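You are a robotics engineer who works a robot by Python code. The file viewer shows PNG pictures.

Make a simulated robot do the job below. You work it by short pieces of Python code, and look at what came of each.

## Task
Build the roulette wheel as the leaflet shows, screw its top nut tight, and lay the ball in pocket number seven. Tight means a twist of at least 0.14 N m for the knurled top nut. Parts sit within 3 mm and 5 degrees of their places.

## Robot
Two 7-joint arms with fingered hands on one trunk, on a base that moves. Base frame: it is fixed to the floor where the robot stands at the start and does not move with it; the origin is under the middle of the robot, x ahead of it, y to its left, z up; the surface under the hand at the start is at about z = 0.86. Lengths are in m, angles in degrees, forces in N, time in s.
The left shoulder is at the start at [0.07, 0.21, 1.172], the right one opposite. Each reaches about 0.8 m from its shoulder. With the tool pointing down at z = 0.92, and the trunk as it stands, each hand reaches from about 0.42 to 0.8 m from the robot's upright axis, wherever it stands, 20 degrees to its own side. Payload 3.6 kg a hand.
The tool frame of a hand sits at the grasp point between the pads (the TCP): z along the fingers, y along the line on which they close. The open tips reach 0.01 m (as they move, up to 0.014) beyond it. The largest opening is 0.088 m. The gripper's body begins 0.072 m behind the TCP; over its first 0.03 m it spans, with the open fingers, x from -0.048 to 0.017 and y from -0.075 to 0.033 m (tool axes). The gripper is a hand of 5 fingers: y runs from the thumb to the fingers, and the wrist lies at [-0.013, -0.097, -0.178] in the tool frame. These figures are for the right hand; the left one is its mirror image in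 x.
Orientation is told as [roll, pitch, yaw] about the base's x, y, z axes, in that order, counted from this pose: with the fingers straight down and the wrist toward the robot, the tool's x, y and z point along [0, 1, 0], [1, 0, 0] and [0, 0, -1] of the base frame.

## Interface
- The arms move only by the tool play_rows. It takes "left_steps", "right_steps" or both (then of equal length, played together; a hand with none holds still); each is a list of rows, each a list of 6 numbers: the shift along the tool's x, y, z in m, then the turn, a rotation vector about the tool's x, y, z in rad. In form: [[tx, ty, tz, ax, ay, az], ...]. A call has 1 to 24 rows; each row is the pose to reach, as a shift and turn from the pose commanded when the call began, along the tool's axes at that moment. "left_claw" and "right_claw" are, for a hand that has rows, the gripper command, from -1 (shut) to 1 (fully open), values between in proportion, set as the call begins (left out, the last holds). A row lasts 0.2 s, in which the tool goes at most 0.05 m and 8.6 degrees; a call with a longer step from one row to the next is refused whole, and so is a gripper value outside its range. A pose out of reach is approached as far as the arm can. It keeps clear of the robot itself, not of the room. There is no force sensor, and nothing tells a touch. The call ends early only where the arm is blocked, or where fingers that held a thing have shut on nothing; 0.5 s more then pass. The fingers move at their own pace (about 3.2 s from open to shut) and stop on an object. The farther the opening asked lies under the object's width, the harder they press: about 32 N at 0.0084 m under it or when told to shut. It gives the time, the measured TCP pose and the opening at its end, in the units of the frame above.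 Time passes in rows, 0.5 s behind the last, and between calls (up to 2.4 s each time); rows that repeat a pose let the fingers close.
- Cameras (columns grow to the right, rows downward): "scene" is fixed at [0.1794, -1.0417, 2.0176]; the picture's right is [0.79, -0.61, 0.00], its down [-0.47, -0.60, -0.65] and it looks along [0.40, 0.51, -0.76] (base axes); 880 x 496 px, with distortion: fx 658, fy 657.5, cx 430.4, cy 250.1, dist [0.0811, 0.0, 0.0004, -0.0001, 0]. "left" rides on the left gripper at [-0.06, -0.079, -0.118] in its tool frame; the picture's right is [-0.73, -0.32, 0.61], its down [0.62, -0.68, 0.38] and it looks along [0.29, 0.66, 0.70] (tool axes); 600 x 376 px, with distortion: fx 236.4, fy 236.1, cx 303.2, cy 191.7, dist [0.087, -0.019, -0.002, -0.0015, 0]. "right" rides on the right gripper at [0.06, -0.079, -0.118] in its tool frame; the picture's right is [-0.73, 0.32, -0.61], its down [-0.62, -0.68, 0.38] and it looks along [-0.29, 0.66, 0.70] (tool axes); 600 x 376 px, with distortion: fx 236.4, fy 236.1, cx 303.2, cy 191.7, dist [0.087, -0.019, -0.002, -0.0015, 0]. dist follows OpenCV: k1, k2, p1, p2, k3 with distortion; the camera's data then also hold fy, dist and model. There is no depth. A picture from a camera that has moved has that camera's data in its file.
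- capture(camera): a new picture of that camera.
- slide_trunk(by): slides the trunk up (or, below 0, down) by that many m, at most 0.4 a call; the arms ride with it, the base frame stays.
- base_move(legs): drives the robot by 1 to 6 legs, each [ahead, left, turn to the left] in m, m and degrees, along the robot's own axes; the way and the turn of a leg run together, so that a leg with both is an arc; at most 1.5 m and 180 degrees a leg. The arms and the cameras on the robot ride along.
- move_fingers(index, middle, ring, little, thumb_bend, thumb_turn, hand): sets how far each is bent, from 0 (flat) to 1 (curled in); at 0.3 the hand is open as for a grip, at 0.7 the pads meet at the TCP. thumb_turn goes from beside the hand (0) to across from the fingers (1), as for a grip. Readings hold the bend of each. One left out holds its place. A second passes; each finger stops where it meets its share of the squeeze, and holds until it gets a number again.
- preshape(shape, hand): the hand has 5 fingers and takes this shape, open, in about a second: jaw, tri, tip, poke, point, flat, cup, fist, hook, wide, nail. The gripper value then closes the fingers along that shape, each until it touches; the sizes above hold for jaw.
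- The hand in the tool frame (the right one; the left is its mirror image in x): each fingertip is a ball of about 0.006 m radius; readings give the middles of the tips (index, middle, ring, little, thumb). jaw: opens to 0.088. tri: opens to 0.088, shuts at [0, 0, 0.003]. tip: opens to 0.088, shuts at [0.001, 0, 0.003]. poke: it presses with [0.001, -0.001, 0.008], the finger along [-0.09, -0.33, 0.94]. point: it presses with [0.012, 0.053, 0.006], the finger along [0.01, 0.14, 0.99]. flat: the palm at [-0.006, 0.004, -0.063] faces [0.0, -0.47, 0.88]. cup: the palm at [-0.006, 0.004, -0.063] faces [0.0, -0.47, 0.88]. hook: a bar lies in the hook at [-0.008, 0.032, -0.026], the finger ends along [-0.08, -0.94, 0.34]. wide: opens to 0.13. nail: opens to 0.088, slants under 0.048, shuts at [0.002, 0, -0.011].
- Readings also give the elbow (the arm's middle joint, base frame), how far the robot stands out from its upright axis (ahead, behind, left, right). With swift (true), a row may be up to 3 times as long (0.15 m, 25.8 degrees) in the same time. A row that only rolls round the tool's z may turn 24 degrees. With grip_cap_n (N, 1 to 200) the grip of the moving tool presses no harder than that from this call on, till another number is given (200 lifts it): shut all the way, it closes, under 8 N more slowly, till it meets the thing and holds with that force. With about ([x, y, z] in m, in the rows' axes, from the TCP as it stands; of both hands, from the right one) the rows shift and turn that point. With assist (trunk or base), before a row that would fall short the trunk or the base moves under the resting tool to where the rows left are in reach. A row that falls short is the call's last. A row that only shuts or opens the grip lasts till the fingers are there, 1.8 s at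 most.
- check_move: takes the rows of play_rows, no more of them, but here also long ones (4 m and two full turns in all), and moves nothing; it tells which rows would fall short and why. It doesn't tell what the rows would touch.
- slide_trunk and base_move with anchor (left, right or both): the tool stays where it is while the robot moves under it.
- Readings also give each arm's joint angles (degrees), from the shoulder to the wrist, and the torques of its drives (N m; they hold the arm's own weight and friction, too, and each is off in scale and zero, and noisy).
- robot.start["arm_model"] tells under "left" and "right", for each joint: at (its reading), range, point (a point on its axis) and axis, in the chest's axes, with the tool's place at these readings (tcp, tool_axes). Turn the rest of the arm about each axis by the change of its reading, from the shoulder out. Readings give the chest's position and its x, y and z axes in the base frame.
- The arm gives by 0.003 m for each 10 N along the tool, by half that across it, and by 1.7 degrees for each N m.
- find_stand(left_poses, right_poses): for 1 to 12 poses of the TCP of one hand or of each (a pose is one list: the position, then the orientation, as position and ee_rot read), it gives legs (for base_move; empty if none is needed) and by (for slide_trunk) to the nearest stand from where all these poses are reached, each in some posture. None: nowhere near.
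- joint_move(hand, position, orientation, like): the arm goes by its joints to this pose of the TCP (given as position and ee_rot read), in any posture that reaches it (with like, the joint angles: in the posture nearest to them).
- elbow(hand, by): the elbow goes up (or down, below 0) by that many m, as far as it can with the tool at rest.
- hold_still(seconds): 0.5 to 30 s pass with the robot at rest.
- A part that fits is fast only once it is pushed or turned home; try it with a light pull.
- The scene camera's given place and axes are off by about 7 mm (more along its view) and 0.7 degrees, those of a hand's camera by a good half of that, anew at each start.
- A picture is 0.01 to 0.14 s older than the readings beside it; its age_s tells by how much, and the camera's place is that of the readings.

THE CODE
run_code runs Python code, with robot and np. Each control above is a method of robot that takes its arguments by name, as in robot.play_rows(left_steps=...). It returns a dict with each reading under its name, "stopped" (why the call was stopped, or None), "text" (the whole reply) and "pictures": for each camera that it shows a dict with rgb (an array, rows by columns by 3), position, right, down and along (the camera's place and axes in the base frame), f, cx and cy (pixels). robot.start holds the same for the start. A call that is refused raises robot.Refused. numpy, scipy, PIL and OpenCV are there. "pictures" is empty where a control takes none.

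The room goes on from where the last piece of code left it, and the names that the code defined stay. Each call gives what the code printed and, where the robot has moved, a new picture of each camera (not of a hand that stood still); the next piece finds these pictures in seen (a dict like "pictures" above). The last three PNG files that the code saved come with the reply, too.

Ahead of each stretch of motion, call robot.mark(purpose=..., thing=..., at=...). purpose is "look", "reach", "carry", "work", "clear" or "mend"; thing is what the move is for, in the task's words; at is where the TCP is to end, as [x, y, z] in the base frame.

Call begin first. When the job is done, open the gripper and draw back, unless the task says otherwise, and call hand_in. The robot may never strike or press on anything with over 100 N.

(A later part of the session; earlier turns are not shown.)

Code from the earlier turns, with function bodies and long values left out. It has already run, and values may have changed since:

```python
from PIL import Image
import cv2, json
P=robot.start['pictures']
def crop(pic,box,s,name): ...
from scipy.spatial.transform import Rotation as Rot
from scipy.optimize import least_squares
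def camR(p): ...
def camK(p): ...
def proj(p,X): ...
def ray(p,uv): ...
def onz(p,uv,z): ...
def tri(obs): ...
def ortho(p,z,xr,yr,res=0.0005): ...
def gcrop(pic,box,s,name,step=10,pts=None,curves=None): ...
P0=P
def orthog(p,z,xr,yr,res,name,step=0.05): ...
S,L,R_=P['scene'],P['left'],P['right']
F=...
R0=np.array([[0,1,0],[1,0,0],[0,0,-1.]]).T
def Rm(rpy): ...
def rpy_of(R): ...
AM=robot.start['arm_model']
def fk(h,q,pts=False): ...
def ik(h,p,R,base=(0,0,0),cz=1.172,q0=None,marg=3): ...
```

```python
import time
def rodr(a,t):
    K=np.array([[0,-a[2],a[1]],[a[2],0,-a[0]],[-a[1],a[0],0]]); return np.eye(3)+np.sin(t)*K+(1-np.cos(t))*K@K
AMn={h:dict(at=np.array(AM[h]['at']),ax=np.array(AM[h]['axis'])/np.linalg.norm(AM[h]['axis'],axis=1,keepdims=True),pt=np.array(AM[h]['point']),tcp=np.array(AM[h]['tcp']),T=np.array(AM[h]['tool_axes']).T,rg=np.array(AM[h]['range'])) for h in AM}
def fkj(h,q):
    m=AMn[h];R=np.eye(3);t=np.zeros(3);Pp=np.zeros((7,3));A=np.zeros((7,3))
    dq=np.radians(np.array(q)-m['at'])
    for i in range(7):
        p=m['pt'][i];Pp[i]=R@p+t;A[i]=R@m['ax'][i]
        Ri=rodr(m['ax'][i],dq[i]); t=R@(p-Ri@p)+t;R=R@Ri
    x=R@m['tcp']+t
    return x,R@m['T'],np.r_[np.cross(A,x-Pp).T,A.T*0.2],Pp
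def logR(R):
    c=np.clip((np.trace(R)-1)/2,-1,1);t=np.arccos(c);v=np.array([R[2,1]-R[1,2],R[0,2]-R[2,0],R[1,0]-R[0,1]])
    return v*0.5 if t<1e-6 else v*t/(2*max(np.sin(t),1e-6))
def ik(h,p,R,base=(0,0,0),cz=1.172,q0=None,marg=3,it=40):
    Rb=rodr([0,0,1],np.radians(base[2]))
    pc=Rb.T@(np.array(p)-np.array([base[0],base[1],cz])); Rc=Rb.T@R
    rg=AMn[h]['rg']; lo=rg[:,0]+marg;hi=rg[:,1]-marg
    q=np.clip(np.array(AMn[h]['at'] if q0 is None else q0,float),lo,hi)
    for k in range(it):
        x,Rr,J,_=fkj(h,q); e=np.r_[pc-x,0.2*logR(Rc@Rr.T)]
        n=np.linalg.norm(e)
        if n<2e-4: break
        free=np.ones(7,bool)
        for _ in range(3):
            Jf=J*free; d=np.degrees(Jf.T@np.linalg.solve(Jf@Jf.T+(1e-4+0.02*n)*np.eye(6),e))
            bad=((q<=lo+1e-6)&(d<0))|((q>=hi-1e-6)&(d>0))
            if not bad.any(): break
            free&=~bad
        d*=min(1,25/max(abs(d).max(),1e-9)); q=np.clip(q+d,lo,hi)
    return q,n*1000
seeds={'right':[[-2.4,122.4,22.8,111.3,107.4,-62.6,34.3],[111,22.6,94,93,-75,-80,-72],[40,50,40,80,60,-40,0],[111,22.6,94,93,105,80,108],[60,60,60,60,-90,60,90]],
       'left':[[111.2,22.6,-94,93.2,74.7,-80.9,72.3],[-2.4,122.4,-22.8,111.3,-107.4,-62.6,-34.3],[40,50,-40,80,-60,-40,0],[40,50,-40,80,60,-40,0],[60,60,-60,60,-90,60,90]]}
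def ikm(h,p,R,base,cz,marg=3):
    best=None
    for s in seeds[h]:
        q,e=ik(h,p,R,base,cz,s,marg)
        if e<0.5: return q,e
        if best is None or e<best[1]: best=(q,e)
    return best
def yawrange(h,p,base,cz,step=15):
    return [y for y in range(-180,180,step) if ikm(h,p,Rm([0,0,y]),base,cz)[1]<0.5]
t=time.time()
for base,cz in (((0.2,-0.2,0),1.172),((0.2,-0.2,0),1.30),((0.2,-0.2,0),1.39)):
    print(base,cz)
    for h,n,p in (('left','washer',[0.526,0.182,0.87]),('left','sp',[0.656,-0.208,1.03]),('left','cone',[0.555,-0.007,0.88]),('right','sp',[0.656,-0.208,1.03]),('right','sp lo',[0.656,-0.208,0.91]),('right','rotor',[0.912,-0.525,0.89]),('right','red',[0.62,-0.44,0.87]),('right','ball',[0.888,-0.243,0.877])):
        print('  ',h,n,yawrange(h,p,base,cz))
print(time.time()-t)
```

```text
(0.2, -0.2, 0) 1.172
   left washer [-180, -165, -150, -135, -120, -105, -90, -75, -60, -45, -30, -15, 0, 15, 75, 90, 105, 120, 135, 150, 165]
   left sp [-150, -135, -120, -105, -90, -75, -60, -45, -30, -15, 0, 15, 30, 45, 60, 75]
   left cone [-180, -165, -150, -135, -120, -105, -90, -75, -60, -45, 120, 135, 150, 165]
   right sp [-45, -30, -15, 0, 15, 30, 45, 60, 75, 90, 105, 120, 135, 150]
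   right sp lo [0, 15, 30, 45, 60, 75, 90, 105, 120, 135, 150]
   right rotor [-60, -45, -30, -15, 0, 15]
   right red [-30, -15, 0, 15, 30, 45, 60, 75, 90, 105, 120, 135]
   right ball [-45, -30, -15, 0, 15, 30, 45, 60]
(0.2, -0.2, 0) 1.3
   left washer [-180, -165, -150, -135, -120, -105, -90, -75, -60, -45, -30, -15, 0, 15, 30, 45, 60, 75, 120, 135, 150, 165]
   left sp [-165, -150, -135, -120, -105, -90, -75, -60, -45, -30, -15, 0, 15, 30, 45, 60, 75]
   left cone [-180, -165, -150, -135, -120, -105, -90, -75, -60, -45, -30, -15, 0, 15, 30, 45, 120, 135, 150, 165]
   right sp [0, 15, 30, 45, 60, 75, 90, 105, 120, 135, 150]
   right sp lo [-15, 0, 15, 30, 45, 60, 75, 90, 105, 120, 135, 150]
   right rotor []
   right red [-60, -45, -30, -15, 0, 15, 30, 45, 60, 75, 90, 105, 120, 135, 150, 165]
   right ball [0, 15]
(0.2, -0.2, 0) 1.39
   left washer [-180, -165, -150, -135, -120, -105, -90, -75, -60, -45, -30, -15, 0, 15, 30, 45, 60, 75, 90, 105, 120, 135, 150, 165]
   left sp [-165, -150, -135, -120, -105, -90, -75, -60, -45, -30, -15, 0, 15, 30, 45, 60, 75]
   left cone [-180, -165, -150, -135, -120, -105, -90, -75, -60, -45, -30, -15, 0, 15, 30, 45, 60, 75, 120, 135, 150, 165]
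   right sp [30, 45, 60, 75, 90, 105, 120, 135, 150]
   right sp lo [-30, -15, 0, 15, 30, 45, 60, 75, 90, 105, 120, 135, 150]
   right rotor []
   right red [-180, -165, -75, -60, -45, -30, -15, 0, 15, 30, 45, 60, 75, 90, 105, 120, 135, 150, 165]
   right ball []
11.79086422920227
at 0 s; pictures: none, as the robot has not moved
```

```python
from scipy.spatial.transform import Slerp
last=dict(robot.start)
cmd={h:[np.array(last[h+'_position'],float),Rm([0,0,0])] for h in ('left','right')}
LOG=[]   # all pictures with readings
def logpics(pics,tag):
    for k,v in pics.items():
        v=dict(v); v['cam']=k; v['tag']=tag
        for h in ('left','right'):
            v[h+'_p']=np.array(last[h+'_position']); v[h+'_R']=Rm(last[h+'_ee_rot']); v[h+'_tips']=np.array(last[h+'_fingertips'])
        LOG.append(v)
logpics(P0,'start')
def snap(tag,cams=('left','right','scene')):
    out={}
    for c in cams:
        r=robot.capture(camera=c); logpics({c:r['pictures'][c]},tag); out[c]=LOG[-1]
    return out
def upd(r,hs=('left','right'),v=True):
    for k in r:
        if k not in('pictures',): last[k]=r[k]
    if v:
        for h in hs:
            print(h,'pos',last[h+'_position'],'rot',last[h+'_ee_rot'],'gap',last[h+'_finger_gap'],'d(mm)',((np.array(last[h+'_position'])-cmd[h][0])*1000).round(1),'q',last[h+'_joint angles'],'t',last['clock'])
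    if r.get('stopped'): print('STOPPED',r['stopped'])
    return r
def resync(h): cmd[h]=[np.array(last[h+'_position'],float),Rm(last[h+'_ee_rot'])]
def mkpath(h,wps,step=0.04,astep=7.5,blend=0.03,nmin=1,ease=True,n=None,start=None):
    st=start or cmd[h]
    Ps=[st[0]]+[np.array(w[0],float) for w in wps]; Rs=[st[1]]
    for w in wps: Rs.append(Rs[-1] if w[1] is None else (Rm(w[1]) if np.shape(w[1])==(3,) else w[1]))
    cost=[max(np.linalg.norm(Ps[i+1]-Ps[i])/step,np.degrees(np.linalg.norm(logR(Rs[i+1]@Rs[i].T)))/astep,1e-4) for i in range(len(wps))]
    s=np.r_[0,np.cumsum(cost)]; T=s[-1]
    sl=Slerp(s,Rot.from_matrix(np.array(Rs))); Ps=np.array(Ps)
    lin=lambda u:np.array([np.interp(u,s,Ps[:,k]) for k in range(3)])
    def pos(u):
        for i in range(1,len(s)-1):
            b=min(blend/step,cost[i-1]/2,cost[i]/2)
            if b>0 and abs(u-s[i])<b:
                t=(u-s[i]+b)/(2*b); return (1-t)**2*lin(s[i]-b)+2*t*(1-t)*Ps[i]+t*t*lin(s[i]+b)
        return lin(u)
    N=n or max(nmin,1)
    while True:
        w=np.ones(N)
        if ease and N>=3: w[0]=0.55; w[-1]=0.35
        if ease and N>=5: w[-2]=0.7
        if w.sum()>=T-1e-6 or n: break
        N+=1
    us=np.clip(np.cumsum(w)/w.sum()*T,0,T)
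    return [(pos(u),sl(u).as_matrix()) for u in us]
def torows(h,path):
    p0,Rr=cmd[h]
    return [[float(v) for v in np.r_[Rr.T@(p-p0),Rot.from_matrix(Rr.T@R).as_rotvec()]] for p,R in path]
def play(paths,claws={},v=True,**kw):
    n=max(len(p) for p in paths.values()); a={}
    for h,p in paths.items():
        p=p+[p[-1]]*(n-len(p)); a[h+'_steps']=torows(h,p)
        if claws.get(h) is not None: a[h+'_claw']=float(claws[h])
    r=robot.play_rows(**a,**kw)
    for h,p in paths.items(): cmd[h]=[p[-1][0].copy(),p[-1][1].copy()]
    upd(r,tuple(paths),v)
    return r
def go(h,wps,claw=None,cap=None,v=True,**kw):
    k={} if cap is None else {'grip_cap_n':cap}
    return play({h:mkpath(h,wps,**kw)},{h:claw},v,**k)
def chk(h,wps,**kw):
    r=robot.check_move(**{h+'_steps':torows(h,mkpath(h,wps,**kw))}); print(r['text']); return r
def grip(h,claw,cap=None,n=1):
    k={} if cap is None else {'grip_cap_n':cap}
    return play({h:[tuple(cmd[h])]*n},{h:claw},**k)
def cl(w): return 2*w/0.088-1
wp=[([0.524,0.180,0.925],[0,0,-50])]
r=chk('left',wp+[([0.526,0.182,0.87],None)])
```

```text
every row is in reach
left fingertips at the last pose, as now bent (base frame): [[0.553, 0.143, 0.869], [0.564, 0.151, 0.868], [0.575, 0.16, 0.871], [0.583, 0.17, 0.887], [0.493, 0.222, 0.87]]
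at 0 s; pictures: scene
```

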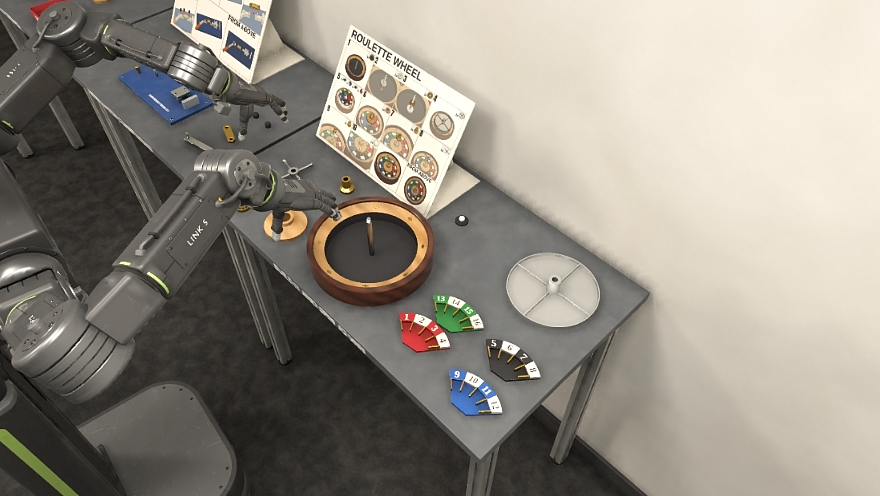

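```python
robot.mark(purpose='reach',thing='steel washer',at=[0.526,0.182,0.87])
upd(robot.preshape(shape='tri',hand='left'),('left',))
print(last['left_fingertips'],last['left_bend'])
go('left',[([0.525,0.181,0.93],[0,0,-50])],claw=cl(0.07))
print(last['left_fingertips'],last['left_bend'])
P1=snap('w_hover')
gcrop(P1['left'],(220,170,480,376),4.5,'a.png')
```

```text
left pos [0.5675, 0.023, 1.1232] rot [0.1, 0.1, 0.1] gap 0.0864 d(mm) [-0.4  0.   0.3] q [111.3, 22.6, -94.0, 93.2, 74.8, -81.0, 72.3] t 0.9
[[-0.0071, 0.0491, 0.002], [0.0072, 0.0501, 0.0036], [0.0215, -0.0062, -0.0425], [0.0312, -0.0074, -0.0465], [0.0003, -0.0495, 0.0011]] [0.31, 0.3, 0.92, 0.92, 0.3, 0.97]
left pos [0.5214, 0.182, 0.9277] rot [0.1, 0.1, -49.7] gap 0.0704 d(mm) [-3.6  1.  -2.3] q [94.5, 57.8, -107.3, 106.2, 89.8, -39.4, -2.4] t 3.5
[[-0.007, 0.0409, 0.003], [0.0065, 0.0414, 0.0031], [0.0213, -0.0054, -0.0472], [0.0293, -0.0068, -0.0519], [0.0003, -0.0418, 0.0036]] [0.38, 0.38, 0.95, 0.96, 0.39, 0.98]
at 3 s; pictures: scene, left, a.png
```

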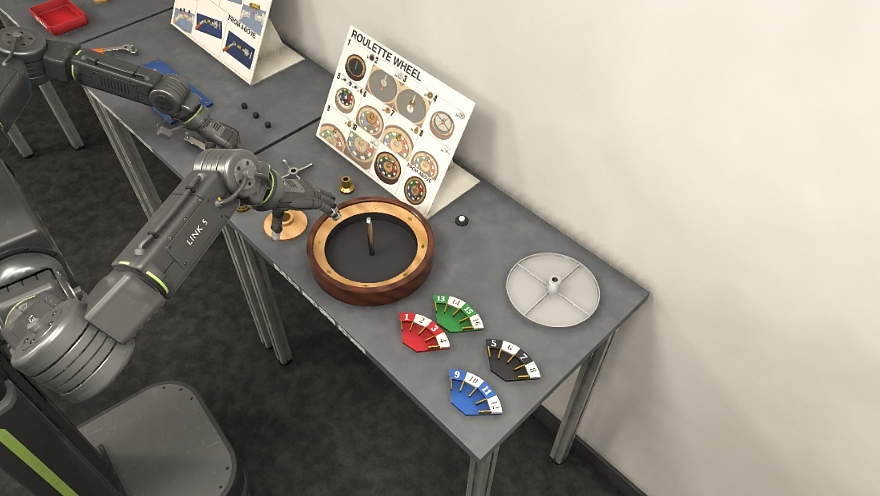

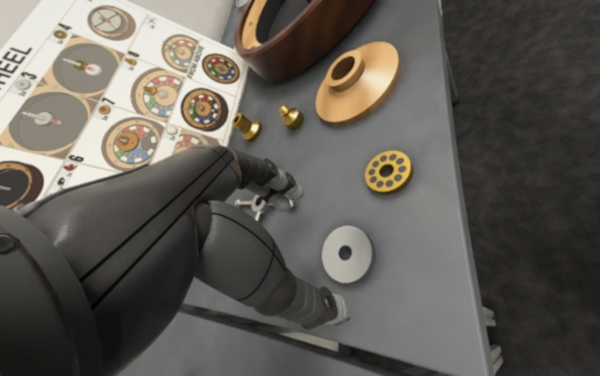

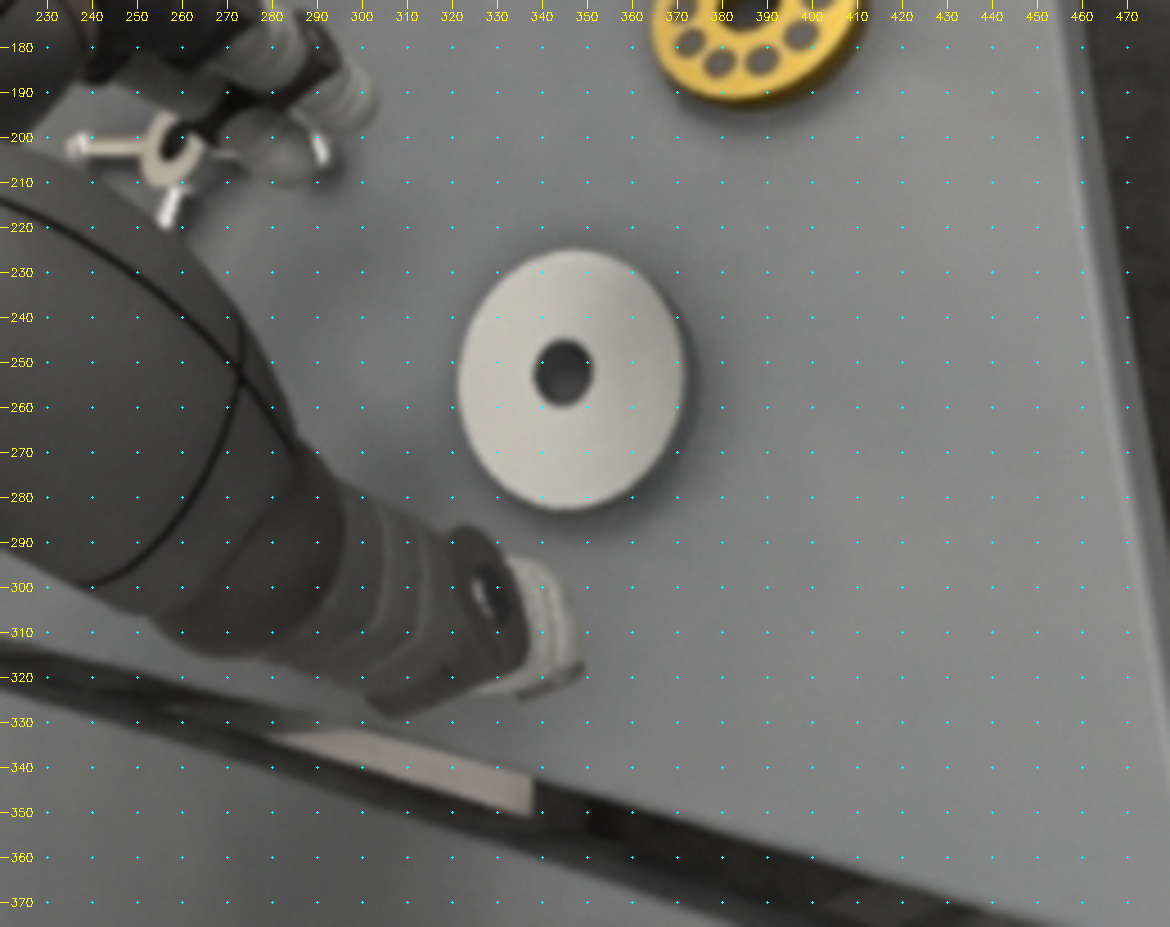

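```python
r=robot.capture(camera='left'); print(r['text']); 
print(r['pictures']['left']['position'],P1['left']['position'],seen['left']['position'])
print(np.abs(r['pictures']['left']['rgb'].astype(int)-P1['left']['rgb']).mean(),np.abs(r['pictures']['left']['rgb'].astype(int)-seen['left']['rgb']).mean())
print(last['text'])
```

```text
taken
[0.4254 0.2048 1.0467] [0.4254 0.2048 1.0467] [0.4254 0.2048 1.0467]
4.877925531914894 11.123006796690307
clock: 3.5
left_position: [0.5214, 0.182, 0.9277]
left_ee_rot: [0.1, 0.1, -49.7]
left_finger_gap: 0.0704
left_shape: tri
left_bend: [0.38, 0.38, 0.95, 0.96, 0.39, 0.98]
left_fingertips: [[-0.007, 0.0409, 0.003], [0.0065, 0.0414, 0.0031], [0.0213, -0.0054, -0.0472], [0.0293, -0.0068, -0.0519], [0.0003, -0.0418, 0.0036]]
left_joint angles: [94.5, 57.8, -107.3, 106.2, 89.8, -39.4, -2.4]
left_joint torques: [12.16, -1.18, 6.16, 0.52, 0.16, 0.45, 0.22]
left_elbow: [0.2564, 0.4505, 1.1788]
right_position: [0.4649, -0.3247, 1.2053]
right_ee_rot: [0.2, 0.3, 0.1]
right_finger_gap: 0.0878
right_shape: jaw
right_bend: [0.3, 0.3, 0.3, 0.3, 0.3, 0.97]
right_fingertips: [[0.0047, 0.0489, 0.0021], [-0.0081, 0.05, 0.0031], [-0.023, 0.0499, -0.0003], [-0.0357, 0.0479, -0.0165], [0.0005, -0.0495, 0.0008]]
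right_joint angles: [-2.4, 122.5, 22.9, 111.1, 107.6, -62.7, 34.1]
right_joint torques: [7.99, 9.21, 4.63, -4.16, -0.1, 0.37, 0.07]
right_elbow: [0.1032, -0.4614, 1.3429]
left joints allow a turn about the tool's z of: [80.0, -150.0]
trunk travel left (down, up): [-0.707, 0.233]
robot x, y, heading: [0.003, 0.0034, 0.3]
stands out: [0.575, 0.267, 0.527, 0.541]
chest position: [0.0029, -0.0006, 1.1712]
chest axes: [[1.0, 0.0, -0.0022], [0.0, 1.0, 0.0003], [0.0022, -0.0003, 1.0]]
at 3 s; pictures: none, as the robot has not moved
```

```python
print(P0['right']['position'],P1['right']['position'])
def flow(a,b,mask=None):
    g0=cv2.cvtColor(a,cv2.COLOR_RGB2GRAY);g1=cv2.cvtColor(b,cv2.COLOR_RGB2GRAY)
    g1=np.clip(g1*(g0.mean()/g1.mean()),0,255).astype(np.uint8)
    p=cv2.goodFeaturesToTrack(g0,60,0.05,10,mask=mask)
    q,st,er=cv2.calcOpticalFlowPyrLK(g0,g1,p,None,winSize=(15,15))
    return p[:,0],(q-p)[:,0]
p,d=flow(P0['right']['rgb'],P1['right']['rgb'])
X=onz(P0['right'],p,0.88); dp=proj(P1['right'],X)-p
print(np.c_[p,d,dp].round(2)[:25])
for pp in (P0,P1):
  for h in('left','right'):
    c=[l for l in LOG if l['cam']==h and l['rgb'] is pp[h]['rgb']][0]
    print(h,c[h+'_R'].T@(c['position']-c[h+'_p']), (camR(c)@c[h+'_R']).round(4).tolist())
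```

```text
[ 0.3866 -0.2662  1.324 ] [ 0.3861 -0.2661  1.325 ]
[[206.   137.     0.66   0.41  -0.28   0.21]
 [169.    61.     0.68   0.38  -0.17   0.31]
 [317.   182.    -0.02   0.01  -0.44   0.21]
 [337.   283.     0.37   0.02  -0.58   0.05]
 [179.    61.     0.62   0.39  -0.18   0.32]
 [256.   124.     0.34   0.25  -0.32   0.26]
 [153.    43.     0.69   0.36  -0.14   0.34]
 [223.    21.     0.54   0.41  -0.19   0.4 ]
 [159.    54.     0.69   0.35  -0.15   0.32]
 [218.    70.     0.54   0.34  -0.23   0.32]
 [103.    51.     0.94   0.49  -0.09   0.3 ]
 [394.   248.    -0.01   0.04  -0.62   0.14]
 [252.   231.     0.46   0.03  -0.42   0.09]
 [287.   241.     0.41   0.09  -0.47   0.09]
 [272.   238.     0.4    0.07  -0.45   0.09]
 [288.   212.     0.39   0.05  -0.44   0.14]
 [307.   225.     0.35   0.1   -0.47   0.13]
 [215.    98.     0.49   0.22  -0.25   0.28]
 [301.   216.     0.38   0.13  -0.46   0.14]
 [202.    84.     0.6    0.35  -0.23   0.29]
 [278.   204.     0.39   0.09  -0.42   0.15]
 [229.   114.     0.47   0.19  -0.28   0.26]
 [295.   251.     0.35  -0.    -0.49   0.08]
 [332.   202.     0.03  -0.03  -0.48   0.18]
 [307.   184.     0.33   0.01  -0.43   0.2 ]]
left [-0.0571 -0.0792 -0.118 ] [[-0.7244, -0.3253, 0.6078], [0.6261, -0.6793, 0.3827], [0.2884, 0.6578, 0.6958]]
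right [ 0.062  -0.0799 -0.1197] [[-0.7253, 0.3231, -0.6079], [-0.6245, -0.6804, 0.3834], [-0.2898, 0.6577, 0.6953]]
left [-0.0583 -0.0797 -0.119 ] [[-0.7251, -0.325, 0.6071], [0.6255, -0.6797, 0.3832], [0.2881, 0.6576, 0.6961]]
right [ 0.0592 -0.0793 -0.1191] [[-0.725, 0.3204, -0.6096], [-0.624, -0.6802, 0.3846], [-0.2914, 0.6593, 0.6931]]
at 3 s; pictures: none, as the robot has not moved
```

```python
from scipy.ndimage import map_coordinates, gaussian_filter, gaussian_filter1d
def circ(c,r,n=72,ang=None,Rc=None):
    a=np.linspace(0,2*np.pi,n,endpoint=False) if ang is None else np.radians(ang)
    d=np.c_[np.cos(a),np.sin(a),0*a]*r
    if Rc is not None: d=d@Rc.T
    return np.array(c)+d
def chan(p,w):
    return gaussian_filter(p['rgb'].astype(float)@np.array(w,float),0.5)
def esearch(img,uv,nrm,pol,sr,thr):
    ts=np.arange(-sr-1,sr+1.01,0.25); out=[];idx=[]
    H,W=img.shape
    for i,(u,n) in enumerate(zip(uv,nrm)):
        if not(3<u[0]<W-4 and 3<u[1]<H-4): continue
        pr=map_coordinates(img,[u[1]+ts*n[1],u[0]+ts*n[0]],order=1,mode='nearest')
        g=gaussian_filter1d(pr,2,order=1)*4
        g=np.abs(g) if pol==0 else g*pol
        k=4+np.argmax(g[4:-4])
        if g[k]<thr or g[k]<g[k-1] or g[k]<g[k+1]: continue
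        d=0.5*(g[k-1]-g[k+1])/(g[k-1]-2*g[k]+g[k+1]-1e-9)
        out.append(u+n*(ts[k]+d*0.25)); idx.append(i)
    return np.array(out).reshape(-1,2),np.array(idx,int)
def edges(p,c,r,pol,sr=3,n=60,thr=6,w=(1/3,1/3,1/3),ang=None,Rc=None):
    # pol=+1: brighter outside
    a=np.linspace(0,360,n,endpoint=False) if ang is None else np.array(ang,float)
    uv=proj(p,circ(c,r,ang=a,Rc=Rc)); t=proj(p,circ(c,r,ang=a+0.5,Rc=Rc))-uv; o=proj(p,circ(c,r*1.01,ang=a,Rc=Rc))-uv
    nr=np.c_[t[:,1],-t[:,0]]; nr/=np.linalg.norm(nr,axis=1,keepdims=True); nr*=np.sign((nr*o).sum(1))[:,None]
    return esearch(chan(p,w),uv,nr,pol,sr,thr)[0]
def nrm_pts(p,uv): 
    n=cv2.undistortPointsIter(np.array(uv,float).reshape(-1,1,2),camK(p),np.array(p['dist'],float),None,None,(3,100,1e-9)).reshape(-1,2)
    return np.c_[n,np.ones(len(n))]
def cres(o,Rw,f,n,c,r,Rc=None):
    # residual in px of normalised image points n against circle
    if Rc is not None:
        o=Rc.T@(o-c); Rw=Rw@Rc; c=np.zeros(3)
    def g(n):
        d=n@Rw; X=o+d*((c[2]-o[2])/d[:,2])[:,None]; return np.hypot(X[:,0]-c[0],X[:,1]-c[1])-r
    g0=g(n); e=1e-4
    gx=(g(n+[e,0,0])-g0)/e; gy=(g(n+[0,e,0])-g0)/e
    return g0/np.hypot(gx,gy)*f
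def fitc(p,c,r,pol,sr=4,fixr=False,**kw):
    c=np.array(c,float)
    for s in (sr,max(sr/2,1.5),1.25):
        uv=edges(p,c,r,pol,s,**kw); n=nrm_pts(p,uv)
        if fixr:
            so=least_squares(lambda x:cres(p['position'],camR(p),p['f'],n,x,r),c,loss='cauchy',f_scale=0.3,x_scale=1e-3); c=so.x
        else:
            so=least_squares(lambda x:cres(p['position'],camR(p),p['f'],n,np.r_[x[:2],c[2]],x[2]),np.r_[c[:2],r],loss='cauchy',f_scale=0.3,x_scale=1e-3)
            c[:2]=so.x[:2]; r=so.x[2]
    ok=np.abs(so.fun)<0.6
    return c,r,uv[ok],so.fun[ok].std()
def getp(tag,cam): return [l for l in LOG if l['tag']==tag and l['cam']==cam][-1]
L0,S0,Rr0=getp('start','left'),getp('start','scene'),getp('start','right'); L1=P1['left']
gcrop(L1,(220,20,430,230),5,'a.png')
print(tri([(L0,(345.8,369.5)),(L1,(344.7,252.4))]),tri([(L0,(401,371)),(L1,(386,170))]))
```

```text
(array([0.5269, 0.1809, 0.8681]), [array([-1.3, -0.9]), array([ 2.2, -0.8])]) (array([0.5006, 0.1074, 0.8681]), [array([-1.5, -1.4]), array([ 2.3, -0.8])])
at 3 s; pictures: a.png
```

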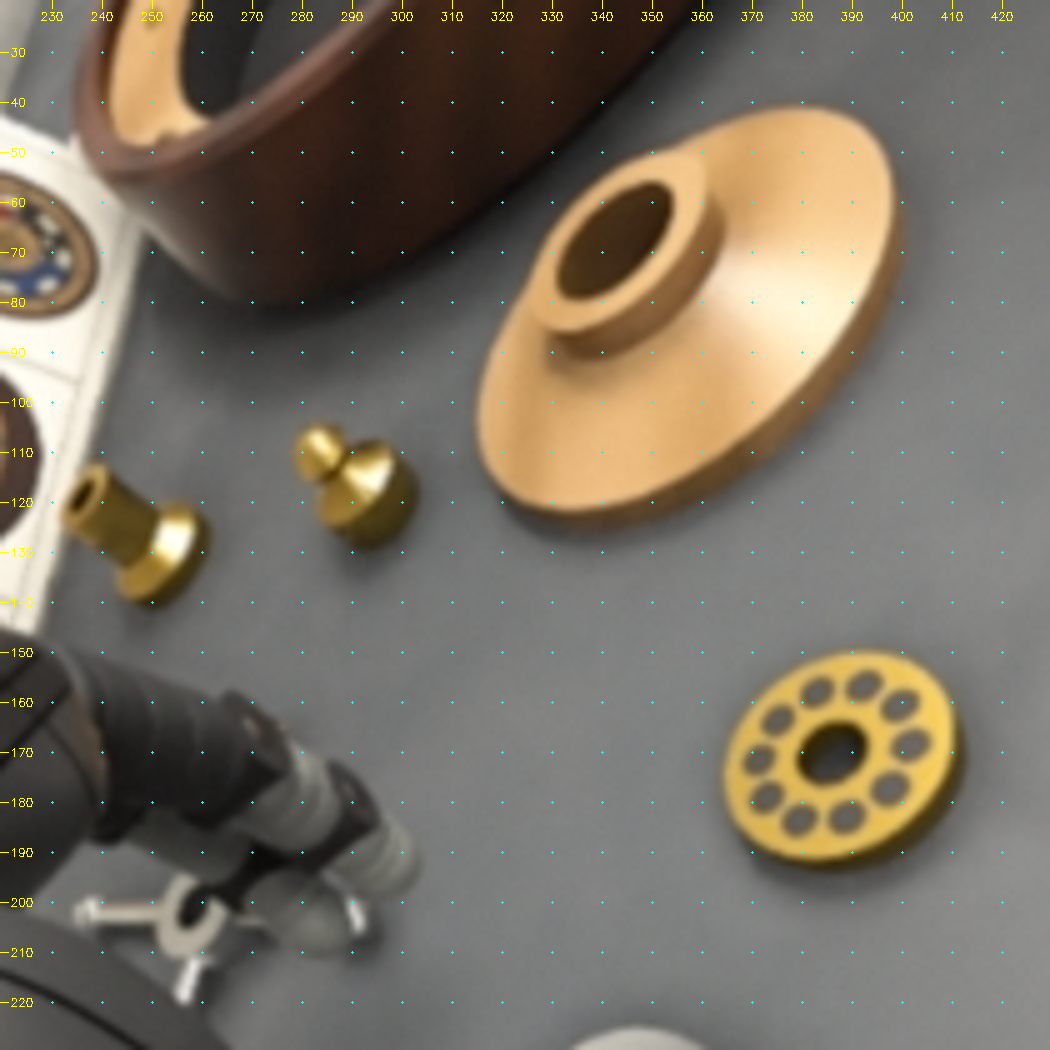

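```python
class BA:
    def __init__(s): s.pics=[]; s.obs=[]; s.par={}; s.prior={}; s.circles={}; s.points={}; s.extra=[]
    def add(s,name,val,sig=None,mean=None):
        s.par[name]=np.atleast_1d(np.array(val,float)).copy()
        if sig is not None: s.prior[name]=(s.par[name].copy() if mean is None else np.array(mean,float),np.array(sig,float))
    def pic(s,p):
        k='n_'+p['cam']+'_'+p['tag']
        if p['cam']!='scene' and k not in s.par: s.add(k,np.zeros(6),[.0012]*3+[np.radians(.12)]*3)
        return k
    def pose(s,p,par=None):
        par=par or s.par
        m=par['m_'+p['cam']]; Rw=camR(p); o=p['position']+Rw.T@m[:3]; Rw=Rot.from_rotvec(m[3:]).as_matrix().T@Rw
        k='n_'+p['cam']+'_'+p['tag']
        if k in par:
            n=par[k]; o=o+n[:3]; Rw=Rw@Rot.from_rotvec(n[3:]).as_matrix().T
        return o,Rw
    def cam(s,p):
        o,Rw=s.pose(p); q=dict(p); q.update(position=o,right=Rw[0],down=Rw[1],along=Rw[2]); return q
    def oc(s,p,name,uv,sig=0.25):
        s.obs=[o for o in s.obs if not(o[1] is p and o[2]==name)]
        s.pic(p); s.obs.append(('c',p,name,nrm_pts(p,uv),sig*max(1,np.sqrt(len(uv)/12))))
    def op(s,p,name,uv,sig=0.4):
        s.obs=[o for o in s.obs if not(o[1] is p and o[2]==name)]
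        s.pic(p); s.obs.append(('p',p,name,nrm_pts(p,[uv]),sig))
    def C(s,name,par=None):
        par=par or s.par; a,b,c=s.circles[name]; return np.r_[par[a],par[b]],par[c][0]
    def X(s,name,par=None):
        par=par or s.par
        if name in s.circles: return s.C(name,par)[0]
        if name in s.points: return s.points[name](par)
        return par[name]
    def ores(s,ob,par):
        t,p,name,n,sig=ob; o,Rw=s.pose(p,par)
        if t=='c': c,r=s.C(name,par); return cres(o,Rw,p['f'],n,c,r)/sig
        x=Rw@(s.X(name,par)-o); return (x[:2]/x[2]-n[0,:2])*p['f']/sig
    def solve(s,it=8,v=True):
        keys=list(s.par); off={};k=0
        for a in keys: off[a]=k; k+=len(s.par[a])
        class Tr(dict):
            def __getitem__(d,a): d.used.add(a); return dict.__getitem__(d,a)
        fs=[(lambda par,ob=ob:s.ores(ob,par),True) for ob in s.obs]+[(lambda par,a=a:(par[a]-s.prior[a][0])/s.prior[a][1],False) for a in s.prior]+[(f,False) for f in s.extra]
        for _ in range(it):
            H=np.eye(k)*1.0;g=np.zeros(k)
            for f,rob in fs:
                t=Tr(s.par);t.used=set(); r0=np.atleast_1d(f(t)); idx=[];J=[]
                for a in t.used:
                    for j in range(len(s.par[a])):
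                        s.par[a][j]+=1e-6; J.append((np.atleast_1d(f(s.par))-r0)/1e-6); s.par[a][j]-=1e-6; idx.append(off[a]+j)
                J=np.array(J).T; w=1/(1+(r0/3)**2)**0.5 if rob else np.ones(len(r0))
                H[np.ix_(idx,idx)]+=J.T@(J*w[:,None]); g[idx]+=J.T@(r0*w)
            d=-np.linalg.solve(H,g)
            for a in keys: s.par[a]=s.par[a]+d[off[a]:off[a]+len(s.par[a])]
            if abs(d).max()<2e-5: break
        sd=np.sqrt(np.diag(np.linalg.inv(H))); s.sd={a:sd[off[a]:off[a]+len(s.par[a])] for a in keys}
        if v:
            for ob in s.obs:
                r=s.ores(ob,s.par)*ob[4]
                if np.sqrt((r**2).mean())>0.5: print('res',ob[1]['cam'],ob[1]['tag'],ob[2],np.sqrt((r**2).mean()).round(2))
    def show(s,names=None):
        for a in s.par:
            if names is None or any(a.startswith(n) for n in names): print(a,s.par[a],'+-',(s.sd[a]*1000).round(1))
B=BA()
B.add('m_scene',np.zeros(6),[.005,.005,.01]+[np.radians(.5)]*3)
for h in('left','right'): B.add('m_'+h,np.zeros(6),[.0025,.0025,.004]+[np.radians(.3)]*3)
def defc(name,xy,c,r,z=None):
    if xy not in B.par: B.add(xy,c[:2])
    z=z or name+'_z'
    if z not in B.par: B.add(z,c[2])
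    B.add(name+'_r',r); B.circles[name]=(xy,z,name+'_r')
defc('wo','w_xy',[0.5269,0.1809,0.866],0.025); defc('wi','w_xy',[0,0,0],0.0065,'wo_z')
defc('bo','b_xy',[0.5006,0.1074,0.867],0.023); defc('bi','b_xy',[0,0,0],0.007,'bo_z')
X=tri([(L0,(449.5,281)),(L1,(342.5,67.7))])[0]; print(X)
defc('ci','c_xy',X,0.015); defc('co','c_xy',[0,0,0.865],0.052)
defc('tri','s_xy',[0.656,-0.208,0.91],0.104); defc('tro','s_xy',[0,0,0.92],0.124)
def meas(p,name,pol,uv0=None,sr=3,show=None,sig=0.25,**kw):
    q=B.cam(p); c,r=B.C(name)
    if uv0 is not None: c=onz(q,uv0,c[2])[0]
    c,r,uv,sd=fitc(q,c,r,pol,sr,**kw); print(p['cam'],p['tag'],name,c,round(r,5),len(uv),sd.round(2))
    B.oc(p,name,uv,sig); return uv
Y=(0.7,0.3,-0.8)
u1=[meas(L1,'wo',-1,(344.7,252.4)),meas(L1,'wi',1,(344.7,252.4)),meas(L1,'bo',-1,(386,170),w=(1,0,0)),meas(L1,'bi',1,(386,170),2,w=(1,0,0)),meas(L1,'ci',1,(342.5,67.7)),meas(L1,'co',-1,sr=4,w=(1,0,0))]
u0=[meas(L0,'wo',-1,(345.8,369.5),thr=4),meas(L0,'wi',1,(345.8,369.5),2),meas(L0,'bo',-1,(401,371),w=Y),meas(L0,'bi',1,(401,371),2,w=Y),meas(L0,'ci',1,(449.5,281)),meas(L0,'co',-1,sr=4,w=(1,0,0)),meas(L0,'tri',1,sr=6,n=120,thr=20)]
ur=[meas(Rr0,'tri',1,sr=5,n=120,thr=20)]; us=[meas(S0,'tri',1,sr=4,n=120,thr=20)]
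gcrop(L1,(300,30,430,290),4,'a.png',curves=u1);gcrop(L0,(320,0,600,376),3,'b.png',curves=u0);
```

```text
[ 0.5528 -0.0082  0.8913]
left w_hover wo [0.5302 0.1816 0.866 ] 0.02346 60 0.12
left w_hover wi [0.5302 0.1815 0.866 ] 0.00612 60 0.06
left w_hover bo [0.5031 0.1075 0.867 ] 0.01947 60 0.11
left w_hover bi [0.5031 0.1075 0.867 ] 0.00606 60 0.07
left w_hover ci [ 0.5557 -0.0078  0.8913] 0.01412 60 0.09
left w_hover co [ 0.5592 -0.0142  0.865 ] 0.05203 52 0.22
left start wo [0.5256 0.1805 0.866 ] 0.02293 27 0.08
left start wi [0.5255 0.1805 0.866 ] 0.00607 39 0.07
left start bo [0.4982 0.1071 0.867 ] 0.01952 31 0.12
left start bi [0.4989 0.107  0.867 ] 0.00557 33 0.05
left start ci [ 0.5514 -0.0088  0.8913] 0.0142 60 0.09
left start co [ 0.5521 -0.0088  0.865 ] 0.05099 60 0.08
left start tri [ 0.6556 -0.2088  0.91  ] 0.10191 75 0.11
right start tri [ 0.6545 -0.2082  0.91  ] 0.10063 120 0.13
scene start tri [ 0.6565 -0.2076  0.91  ] 0.10325 120 0.15
at 3 s; pictures: a.png, b.png
```

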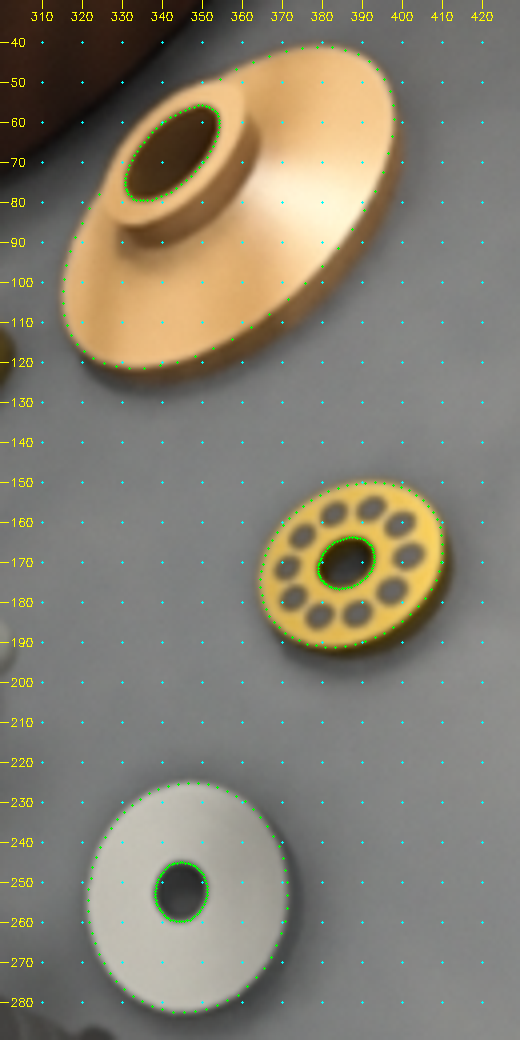

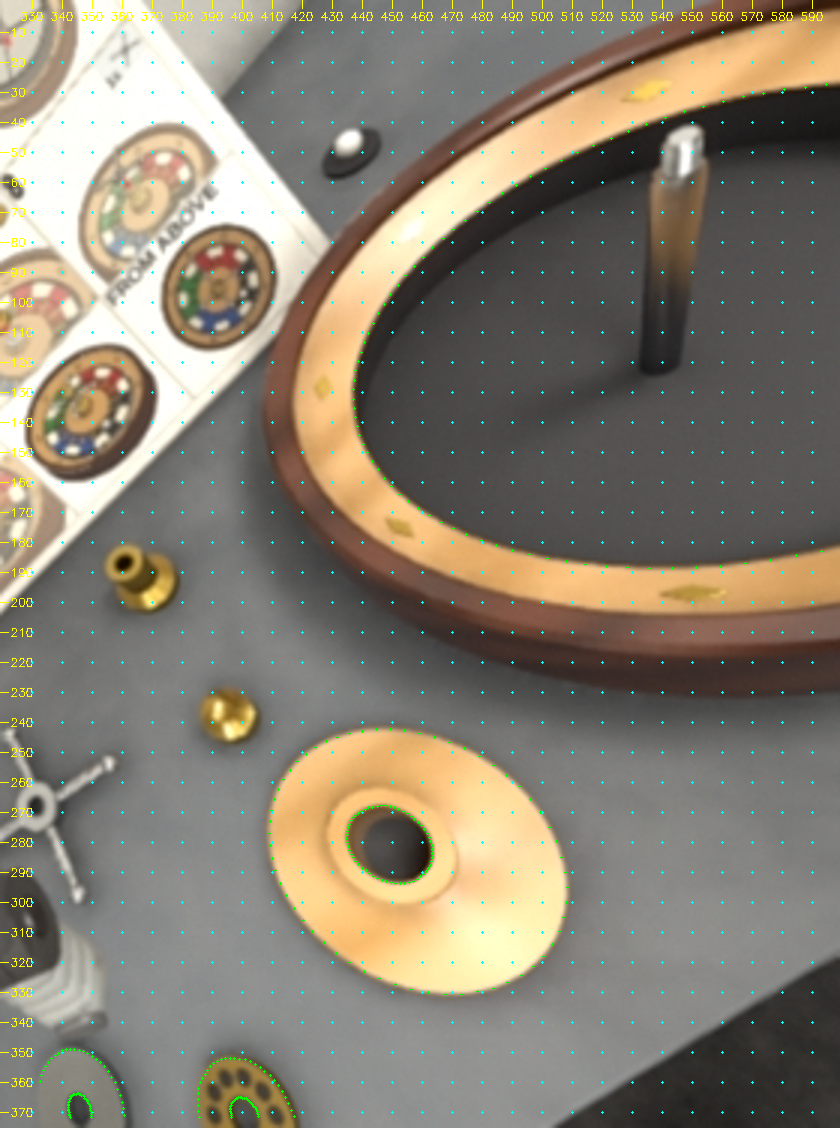

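```python
mp={id(S):S0,id(L):L0,id(R_):Rr0}
for k,o in F.items():
    if k in('nut',): continue
    B.add(k,tri(o)[0])
    for p,uv in o: B.op(mp[id(p)],k,uv,0.6 if k.startswith('sp') else 0.35)
B.op(L1,'tur_top',(236.3,118.5)); B.op(L1,'cross',(257.6,202.4),0.6)
def addpt(k,o,sig=0.4):
    B.add(k,tri([(B.cam(p),uv) for p,uv in o])[0])
    for p,uv in o: B.op(p,k,uv,sig)
addpt('x1',[(L0,(322.5,244.2)),(S0,(311.3,163.7)),(L1,(236.7,202))],0.6)
addpt('x2',[(L0,(356,253.6)),(S0,(298.5,178))],1.0)
B.solve(); B.show(['m_','n_','w','b','c','s','t','x'])
```

```text
m_scene [ 0.0007 -0.002   0.003  -0.0041  0.003  -0.0088] +- [4.1 3.9 6.8 2.7 2.6 3.4]
m_left [ 0.0009 -0.0014  0.0018  0.0004 -0.0039  0.0084] +- [1.9 1.7 2.5 2.7 2.5 2.7]
m_right [ 0.0008  0.0015 -0.0015  0.0003  0.0044 -0.0011] +- [2.  1.9 2.5 3.5 3.3 3.2]
w_xy [0.5291 0.1807] +- [1.9 1.7]
wo_z [0.8693] +- [2.9]
wo_r [0.023] +- [0.1]
wi_r [0.006] +- [0.1]
b_xy [0.5021 0.1081] +- [1.9 1.6]
bo_z [0.8694] +- [2.9]
bo_r [0.0192] +- [0.1]
bi_r [0.0059] +- [0.1]
c_xy [ 0.554  -0.0073] +- [1.8 1.7]
ci_z [0.8918] +- [2.8]
ci_r [0.0141] +- [0.1]
co_z [0.8708] +- [2.9]
co_r [0.05] +- [0.3]
s_xy [ 0.6605 -0.2102] +- [2.  1.8]
tri_z [0.9013] +- [2.9]
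tri_r [0.1032] +- [0.5]
tro_z [0.92] +- [1000.]
tro_r [0.124] +- [1000.]
n_left_w_hover [-0.0006  0.0002  0.0007  0.001  -0.0001 -0.0004] +- [1.1 1.1 1.  1.8 1.9 1.6]
n_left_start [ 0.0008  0.0001 -0.0008  0.0006 -0.0008 -0.0003] +- [1.1 1.1 1.  1.8 1.8 1.6]
n_right_start [-0.0003 -0.0003  0.0001 -0.0006 -0.0004 -0.0001] +- [1.1 1.1 1.2 2.  2.  2. ]
sp_top [ 0.6604 -0.2103  0.9932] +- [2.1 1.8 2.8]
sp_base [ 0.6605 -0.2098  0.8737] +- [2.2 1.9 3.3]
ball [ 0.8931 -0.2455  0.8709] +- [2.9 2.2 3.2]
tur_top [0.7334 0.0082 0.8972] +- [2.  1.7 2.9]
cross [0.6579 0.1352 0.8721] +- [1.9 1.8 3.1]
x1 [0.7078 0.1329 0.8688] +- [2.2 1.8 3.2]
x2 [0.6414 0.0739 0.9003] +- [3.2 3.3 6.1]
at 3 s; pictures: none, as the robot has not moved
```

```python
B.obs=[o for o in B.obs if o[2]!='x2']; del B.par['x2']; B.solve()
Tc={'left':(np.array([-0.06,-0.079,-0.118]),np.array([[-0.725,-0.3235,0.608],[0.625,-0.68,0.3835],[0.2895,0.658,0.695]])),
    'right':(np.array([0.06,-0.079,-0.118]),np.array([[-0.725,0.3235,-0.608],[-0.625,-0.68,0.3835],[-0.2895,0.658,0.695]]))}
for h in Tc:
    u,s_,vt=np.linalg.svd(Tc[h][1]); Tc[h]=(Tc[h][0],u@vt)
def toolcam(p,par=None):
    h=p['cam']; t,Rw=Tc[h]; m=(par or B.par)['m_'+h]
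    o=t+Rw.T@m[:3]; Rw=Rot.from_rotvec(m[3:]).as_matrix().T@Rw
    q=dict(p); q.update(position=o,right=Rw[0],down=Rw[1],along=Rw[2]); return q
def toolpose(p):
    a=B.cam(p);b=toolcam(p); Rr=camR(a).T@camR(b); return a['position']-Rr@b['position'],Rr
def sph(q,c,r,n=40):
    d=np.array(c)-q['position'];d/=np.linalg.norm(d);a=np.cross(d,[0.1,0.2,1]);a/=np.linalg.norm(a);b=np.cross(d,a)
    t=np.linspace(0,2*np.pi,n); return proj(q,c+r*(np.outer(np.cos(t),a)+np.outer(np.sin(t),b)))
for p,nm in((L0,'a.png'),(L1,'b.png')):
    q=toolcam(p); gcrop(p,(240,150,380,360),5,nm,curves=[sph(q,t,0.006) for t in p['left_tips']])
    print(toolpose(p)[0],rpy_of(toolpose(p)[1]))
q=B.cam(S0); cs=[]
for p,h in((L0,'left'),(Rr0,'right')):
    t,Rr=toolpose(p); cs+=[sph(q,t+Rr@x,0.006,16) for x in p[h+'_tips']]
gcrop(S0,(220,80,360,250),6,'c.png',curves=cs);
```

```text
[0.5686 0.0259 1.1221] [ 0.1386  0.1138 -0.0129]
[0.5214 0.1838 0.9292] [  0.0936   0.2104 -49.7935]
at 3 s; pictures: a.png, b.png, c.png
```

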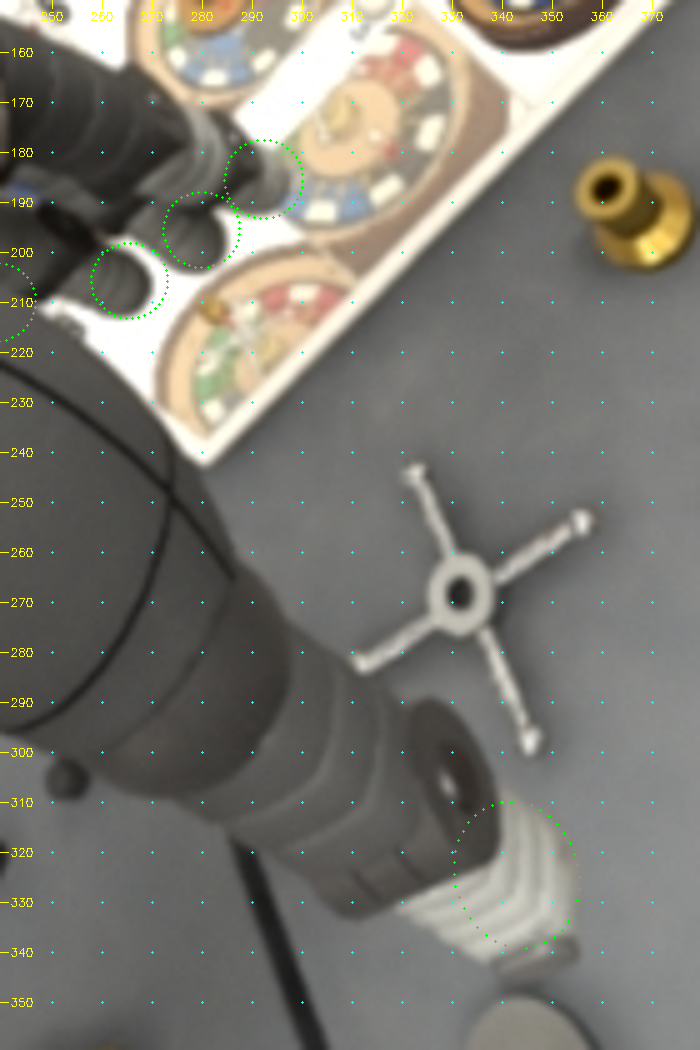

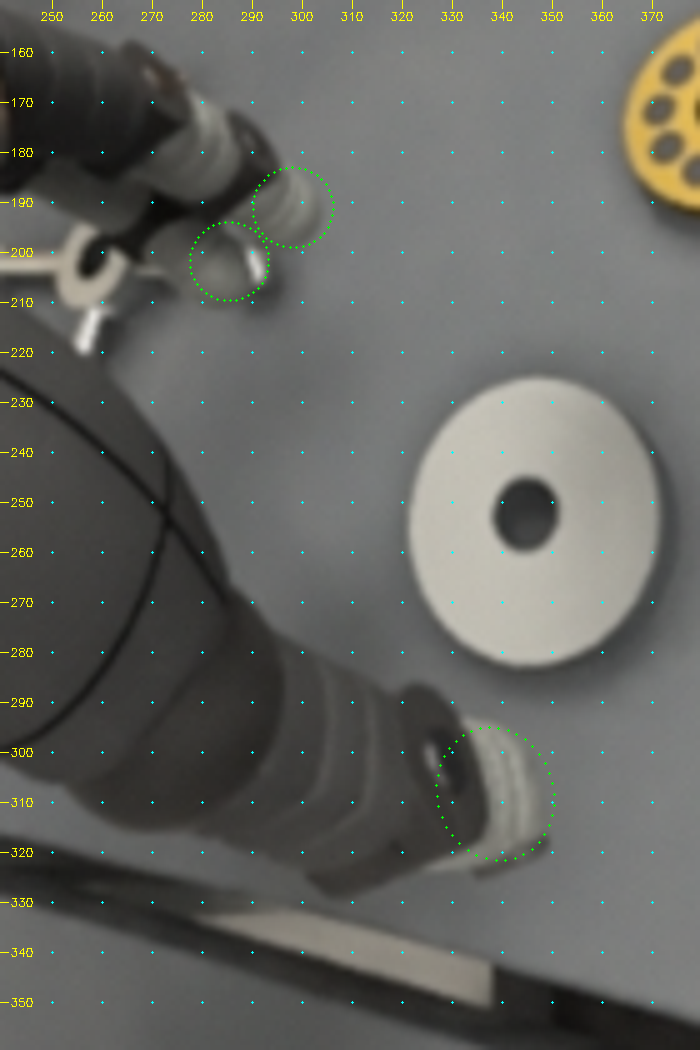

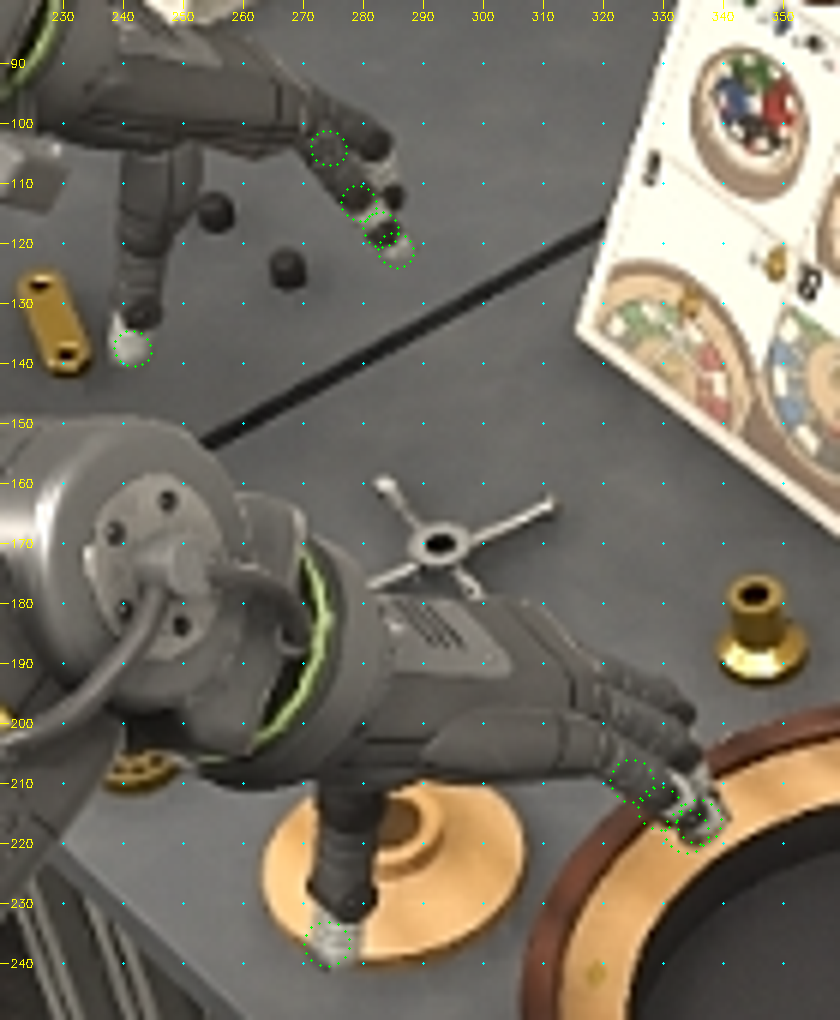

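```python
def tipobs(p,i,uv,sig=1.0):
    h=p['cam']; x=p[h+'_tips'][i]
    B.extra.append(lambda par:(proj(toolcam(p,par),x)[0]-uv)/sig)
def toolpose_par(p,par):
    o,Rw=B.pose(p,par); b=toolcam(p,par); Rr=Rw.T@np.array([b['right'],b['down'],b['along']]); return o-Rr@b['position'],Rr
def tipobs2(ph,i,pv,uv,sig=0.6):
    x=ph[ph['cam']+'_tips'][i]; nm='tip_%s_%s_%d'%(ph['cam'],ph['tag'],i); B.pic(ph)
    def X(par):
        t,Rr=toolpose_par(ph,par); return t+Rr@x
    B.points[nm]=X; B.op(pv,nm,uv,sig)
tipobs(L0,2,(263.3,206));tipobs(L0,1,(278,196.3));tipobs(L0,0,(291,185.5));tipobs(L1,0,(295.8,190.7));tipobs(L1,1,(283.3,202.5));tipobs(L0,4,(342,324),2);tipobs(L1,4,(336,307),2)
tipobs2(L0,4,S0,(241.3,137));tipobs2(L0,0,S0,(285.3,120.5));tipobs2(Rr0,4,S0,(275.5,237));tipobs2(Rr0,0,S0,(335.8,216.8))
B.solve(); B.show(['m_','w','b','c','s'])
q=B.cam(L1)
def enh(p,lo,hi):
    return np.clip((p['rgb'].astype(float)-lo)*255/(hi-lo),0,255).astype(np.uint8)
c,r=B.C('wo'); gcrop(enh(L1,40,140),(315,215,385,295),12,'a.png',step=0,curves=[proj(q,circ(c-[0,0,d],r,36)) for d in(0,0.005)])
c,r=B.C('bo'); gcrop(enh(L1,20,160),(355,140,425,205),12,'b.png',step=0,curves=[proj(q,circ(c-[0,0,d],r,36)) for d in(0,0.005)])
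q=toolcam(Rr0); gcrop(Rr0,(230,150,370,350),5,'c.png',curves=[sph(q,t,0.006) for t in Rr0['right_tips']]);
print(toolpose(L1)[0])
```

```text
res scene start tip_right_start_4 1.2
res scene start tip_right_start_0 7.02
m_scene [-0.0057 -0.0049  0.0102 -0.0055  0.005  -0.0089] +- [3.3 2.9 6.  2.2 2.4 2.9]
m_left [ 0.0021 -0.0016  0.0014  0.0007 -0.0035  0.0087] +- [0.5 0.6 1.1 2.5 2.4 2.5]
m_right [-0.0011  0.0006 -0.0035  0.0015  0.0031 -0.0014] +- [1.8 1.5 1.7 3.2 3.2 3.1]
w_xy [0.5275 0.1803] +- [1.2 1.1]
wo_z [0.8702] +- [1.6]
wo_r [0.023] +- [0.1]
wi_r [0.006] +- [0.1]
b_xy [0.5007 0.1078] +- [1.1 1. ]
bo_z [0.8703] +- [1.6]
bo_r [0.0191] +- [0.1]
bi_r [0.0059] +- [0.1]
c_xy [ 0.5525 -0.0073] +- [1.1 1. ]
ci_z [0.8926] +- [1.5]
ci_r [0.014] +- [0.1]
co_z [0.8716] +- [1.6]
co_r [0.0499] +- [0.2]
s_xy [ 0.6581 -0.209 ] +- [1.4 1.3]
sp_top [ 0.6579 -0.2092  0.9947] +- [1.5 1.3 1.6]
sp_base [ 0.6581 -0.2087  0.8759] +- [1.6 1.4 2. ]
ball [ 0.8894 -0.2441  0.8729] +- [2.3 1.7 1.9]
cross [0.6561 0.1348 0.873 ] +- [1.5 1.2 1.8]
[0.5215 0.1838 0.93  ]
at 3 s; pictures: a.png, b.png, c.png
```

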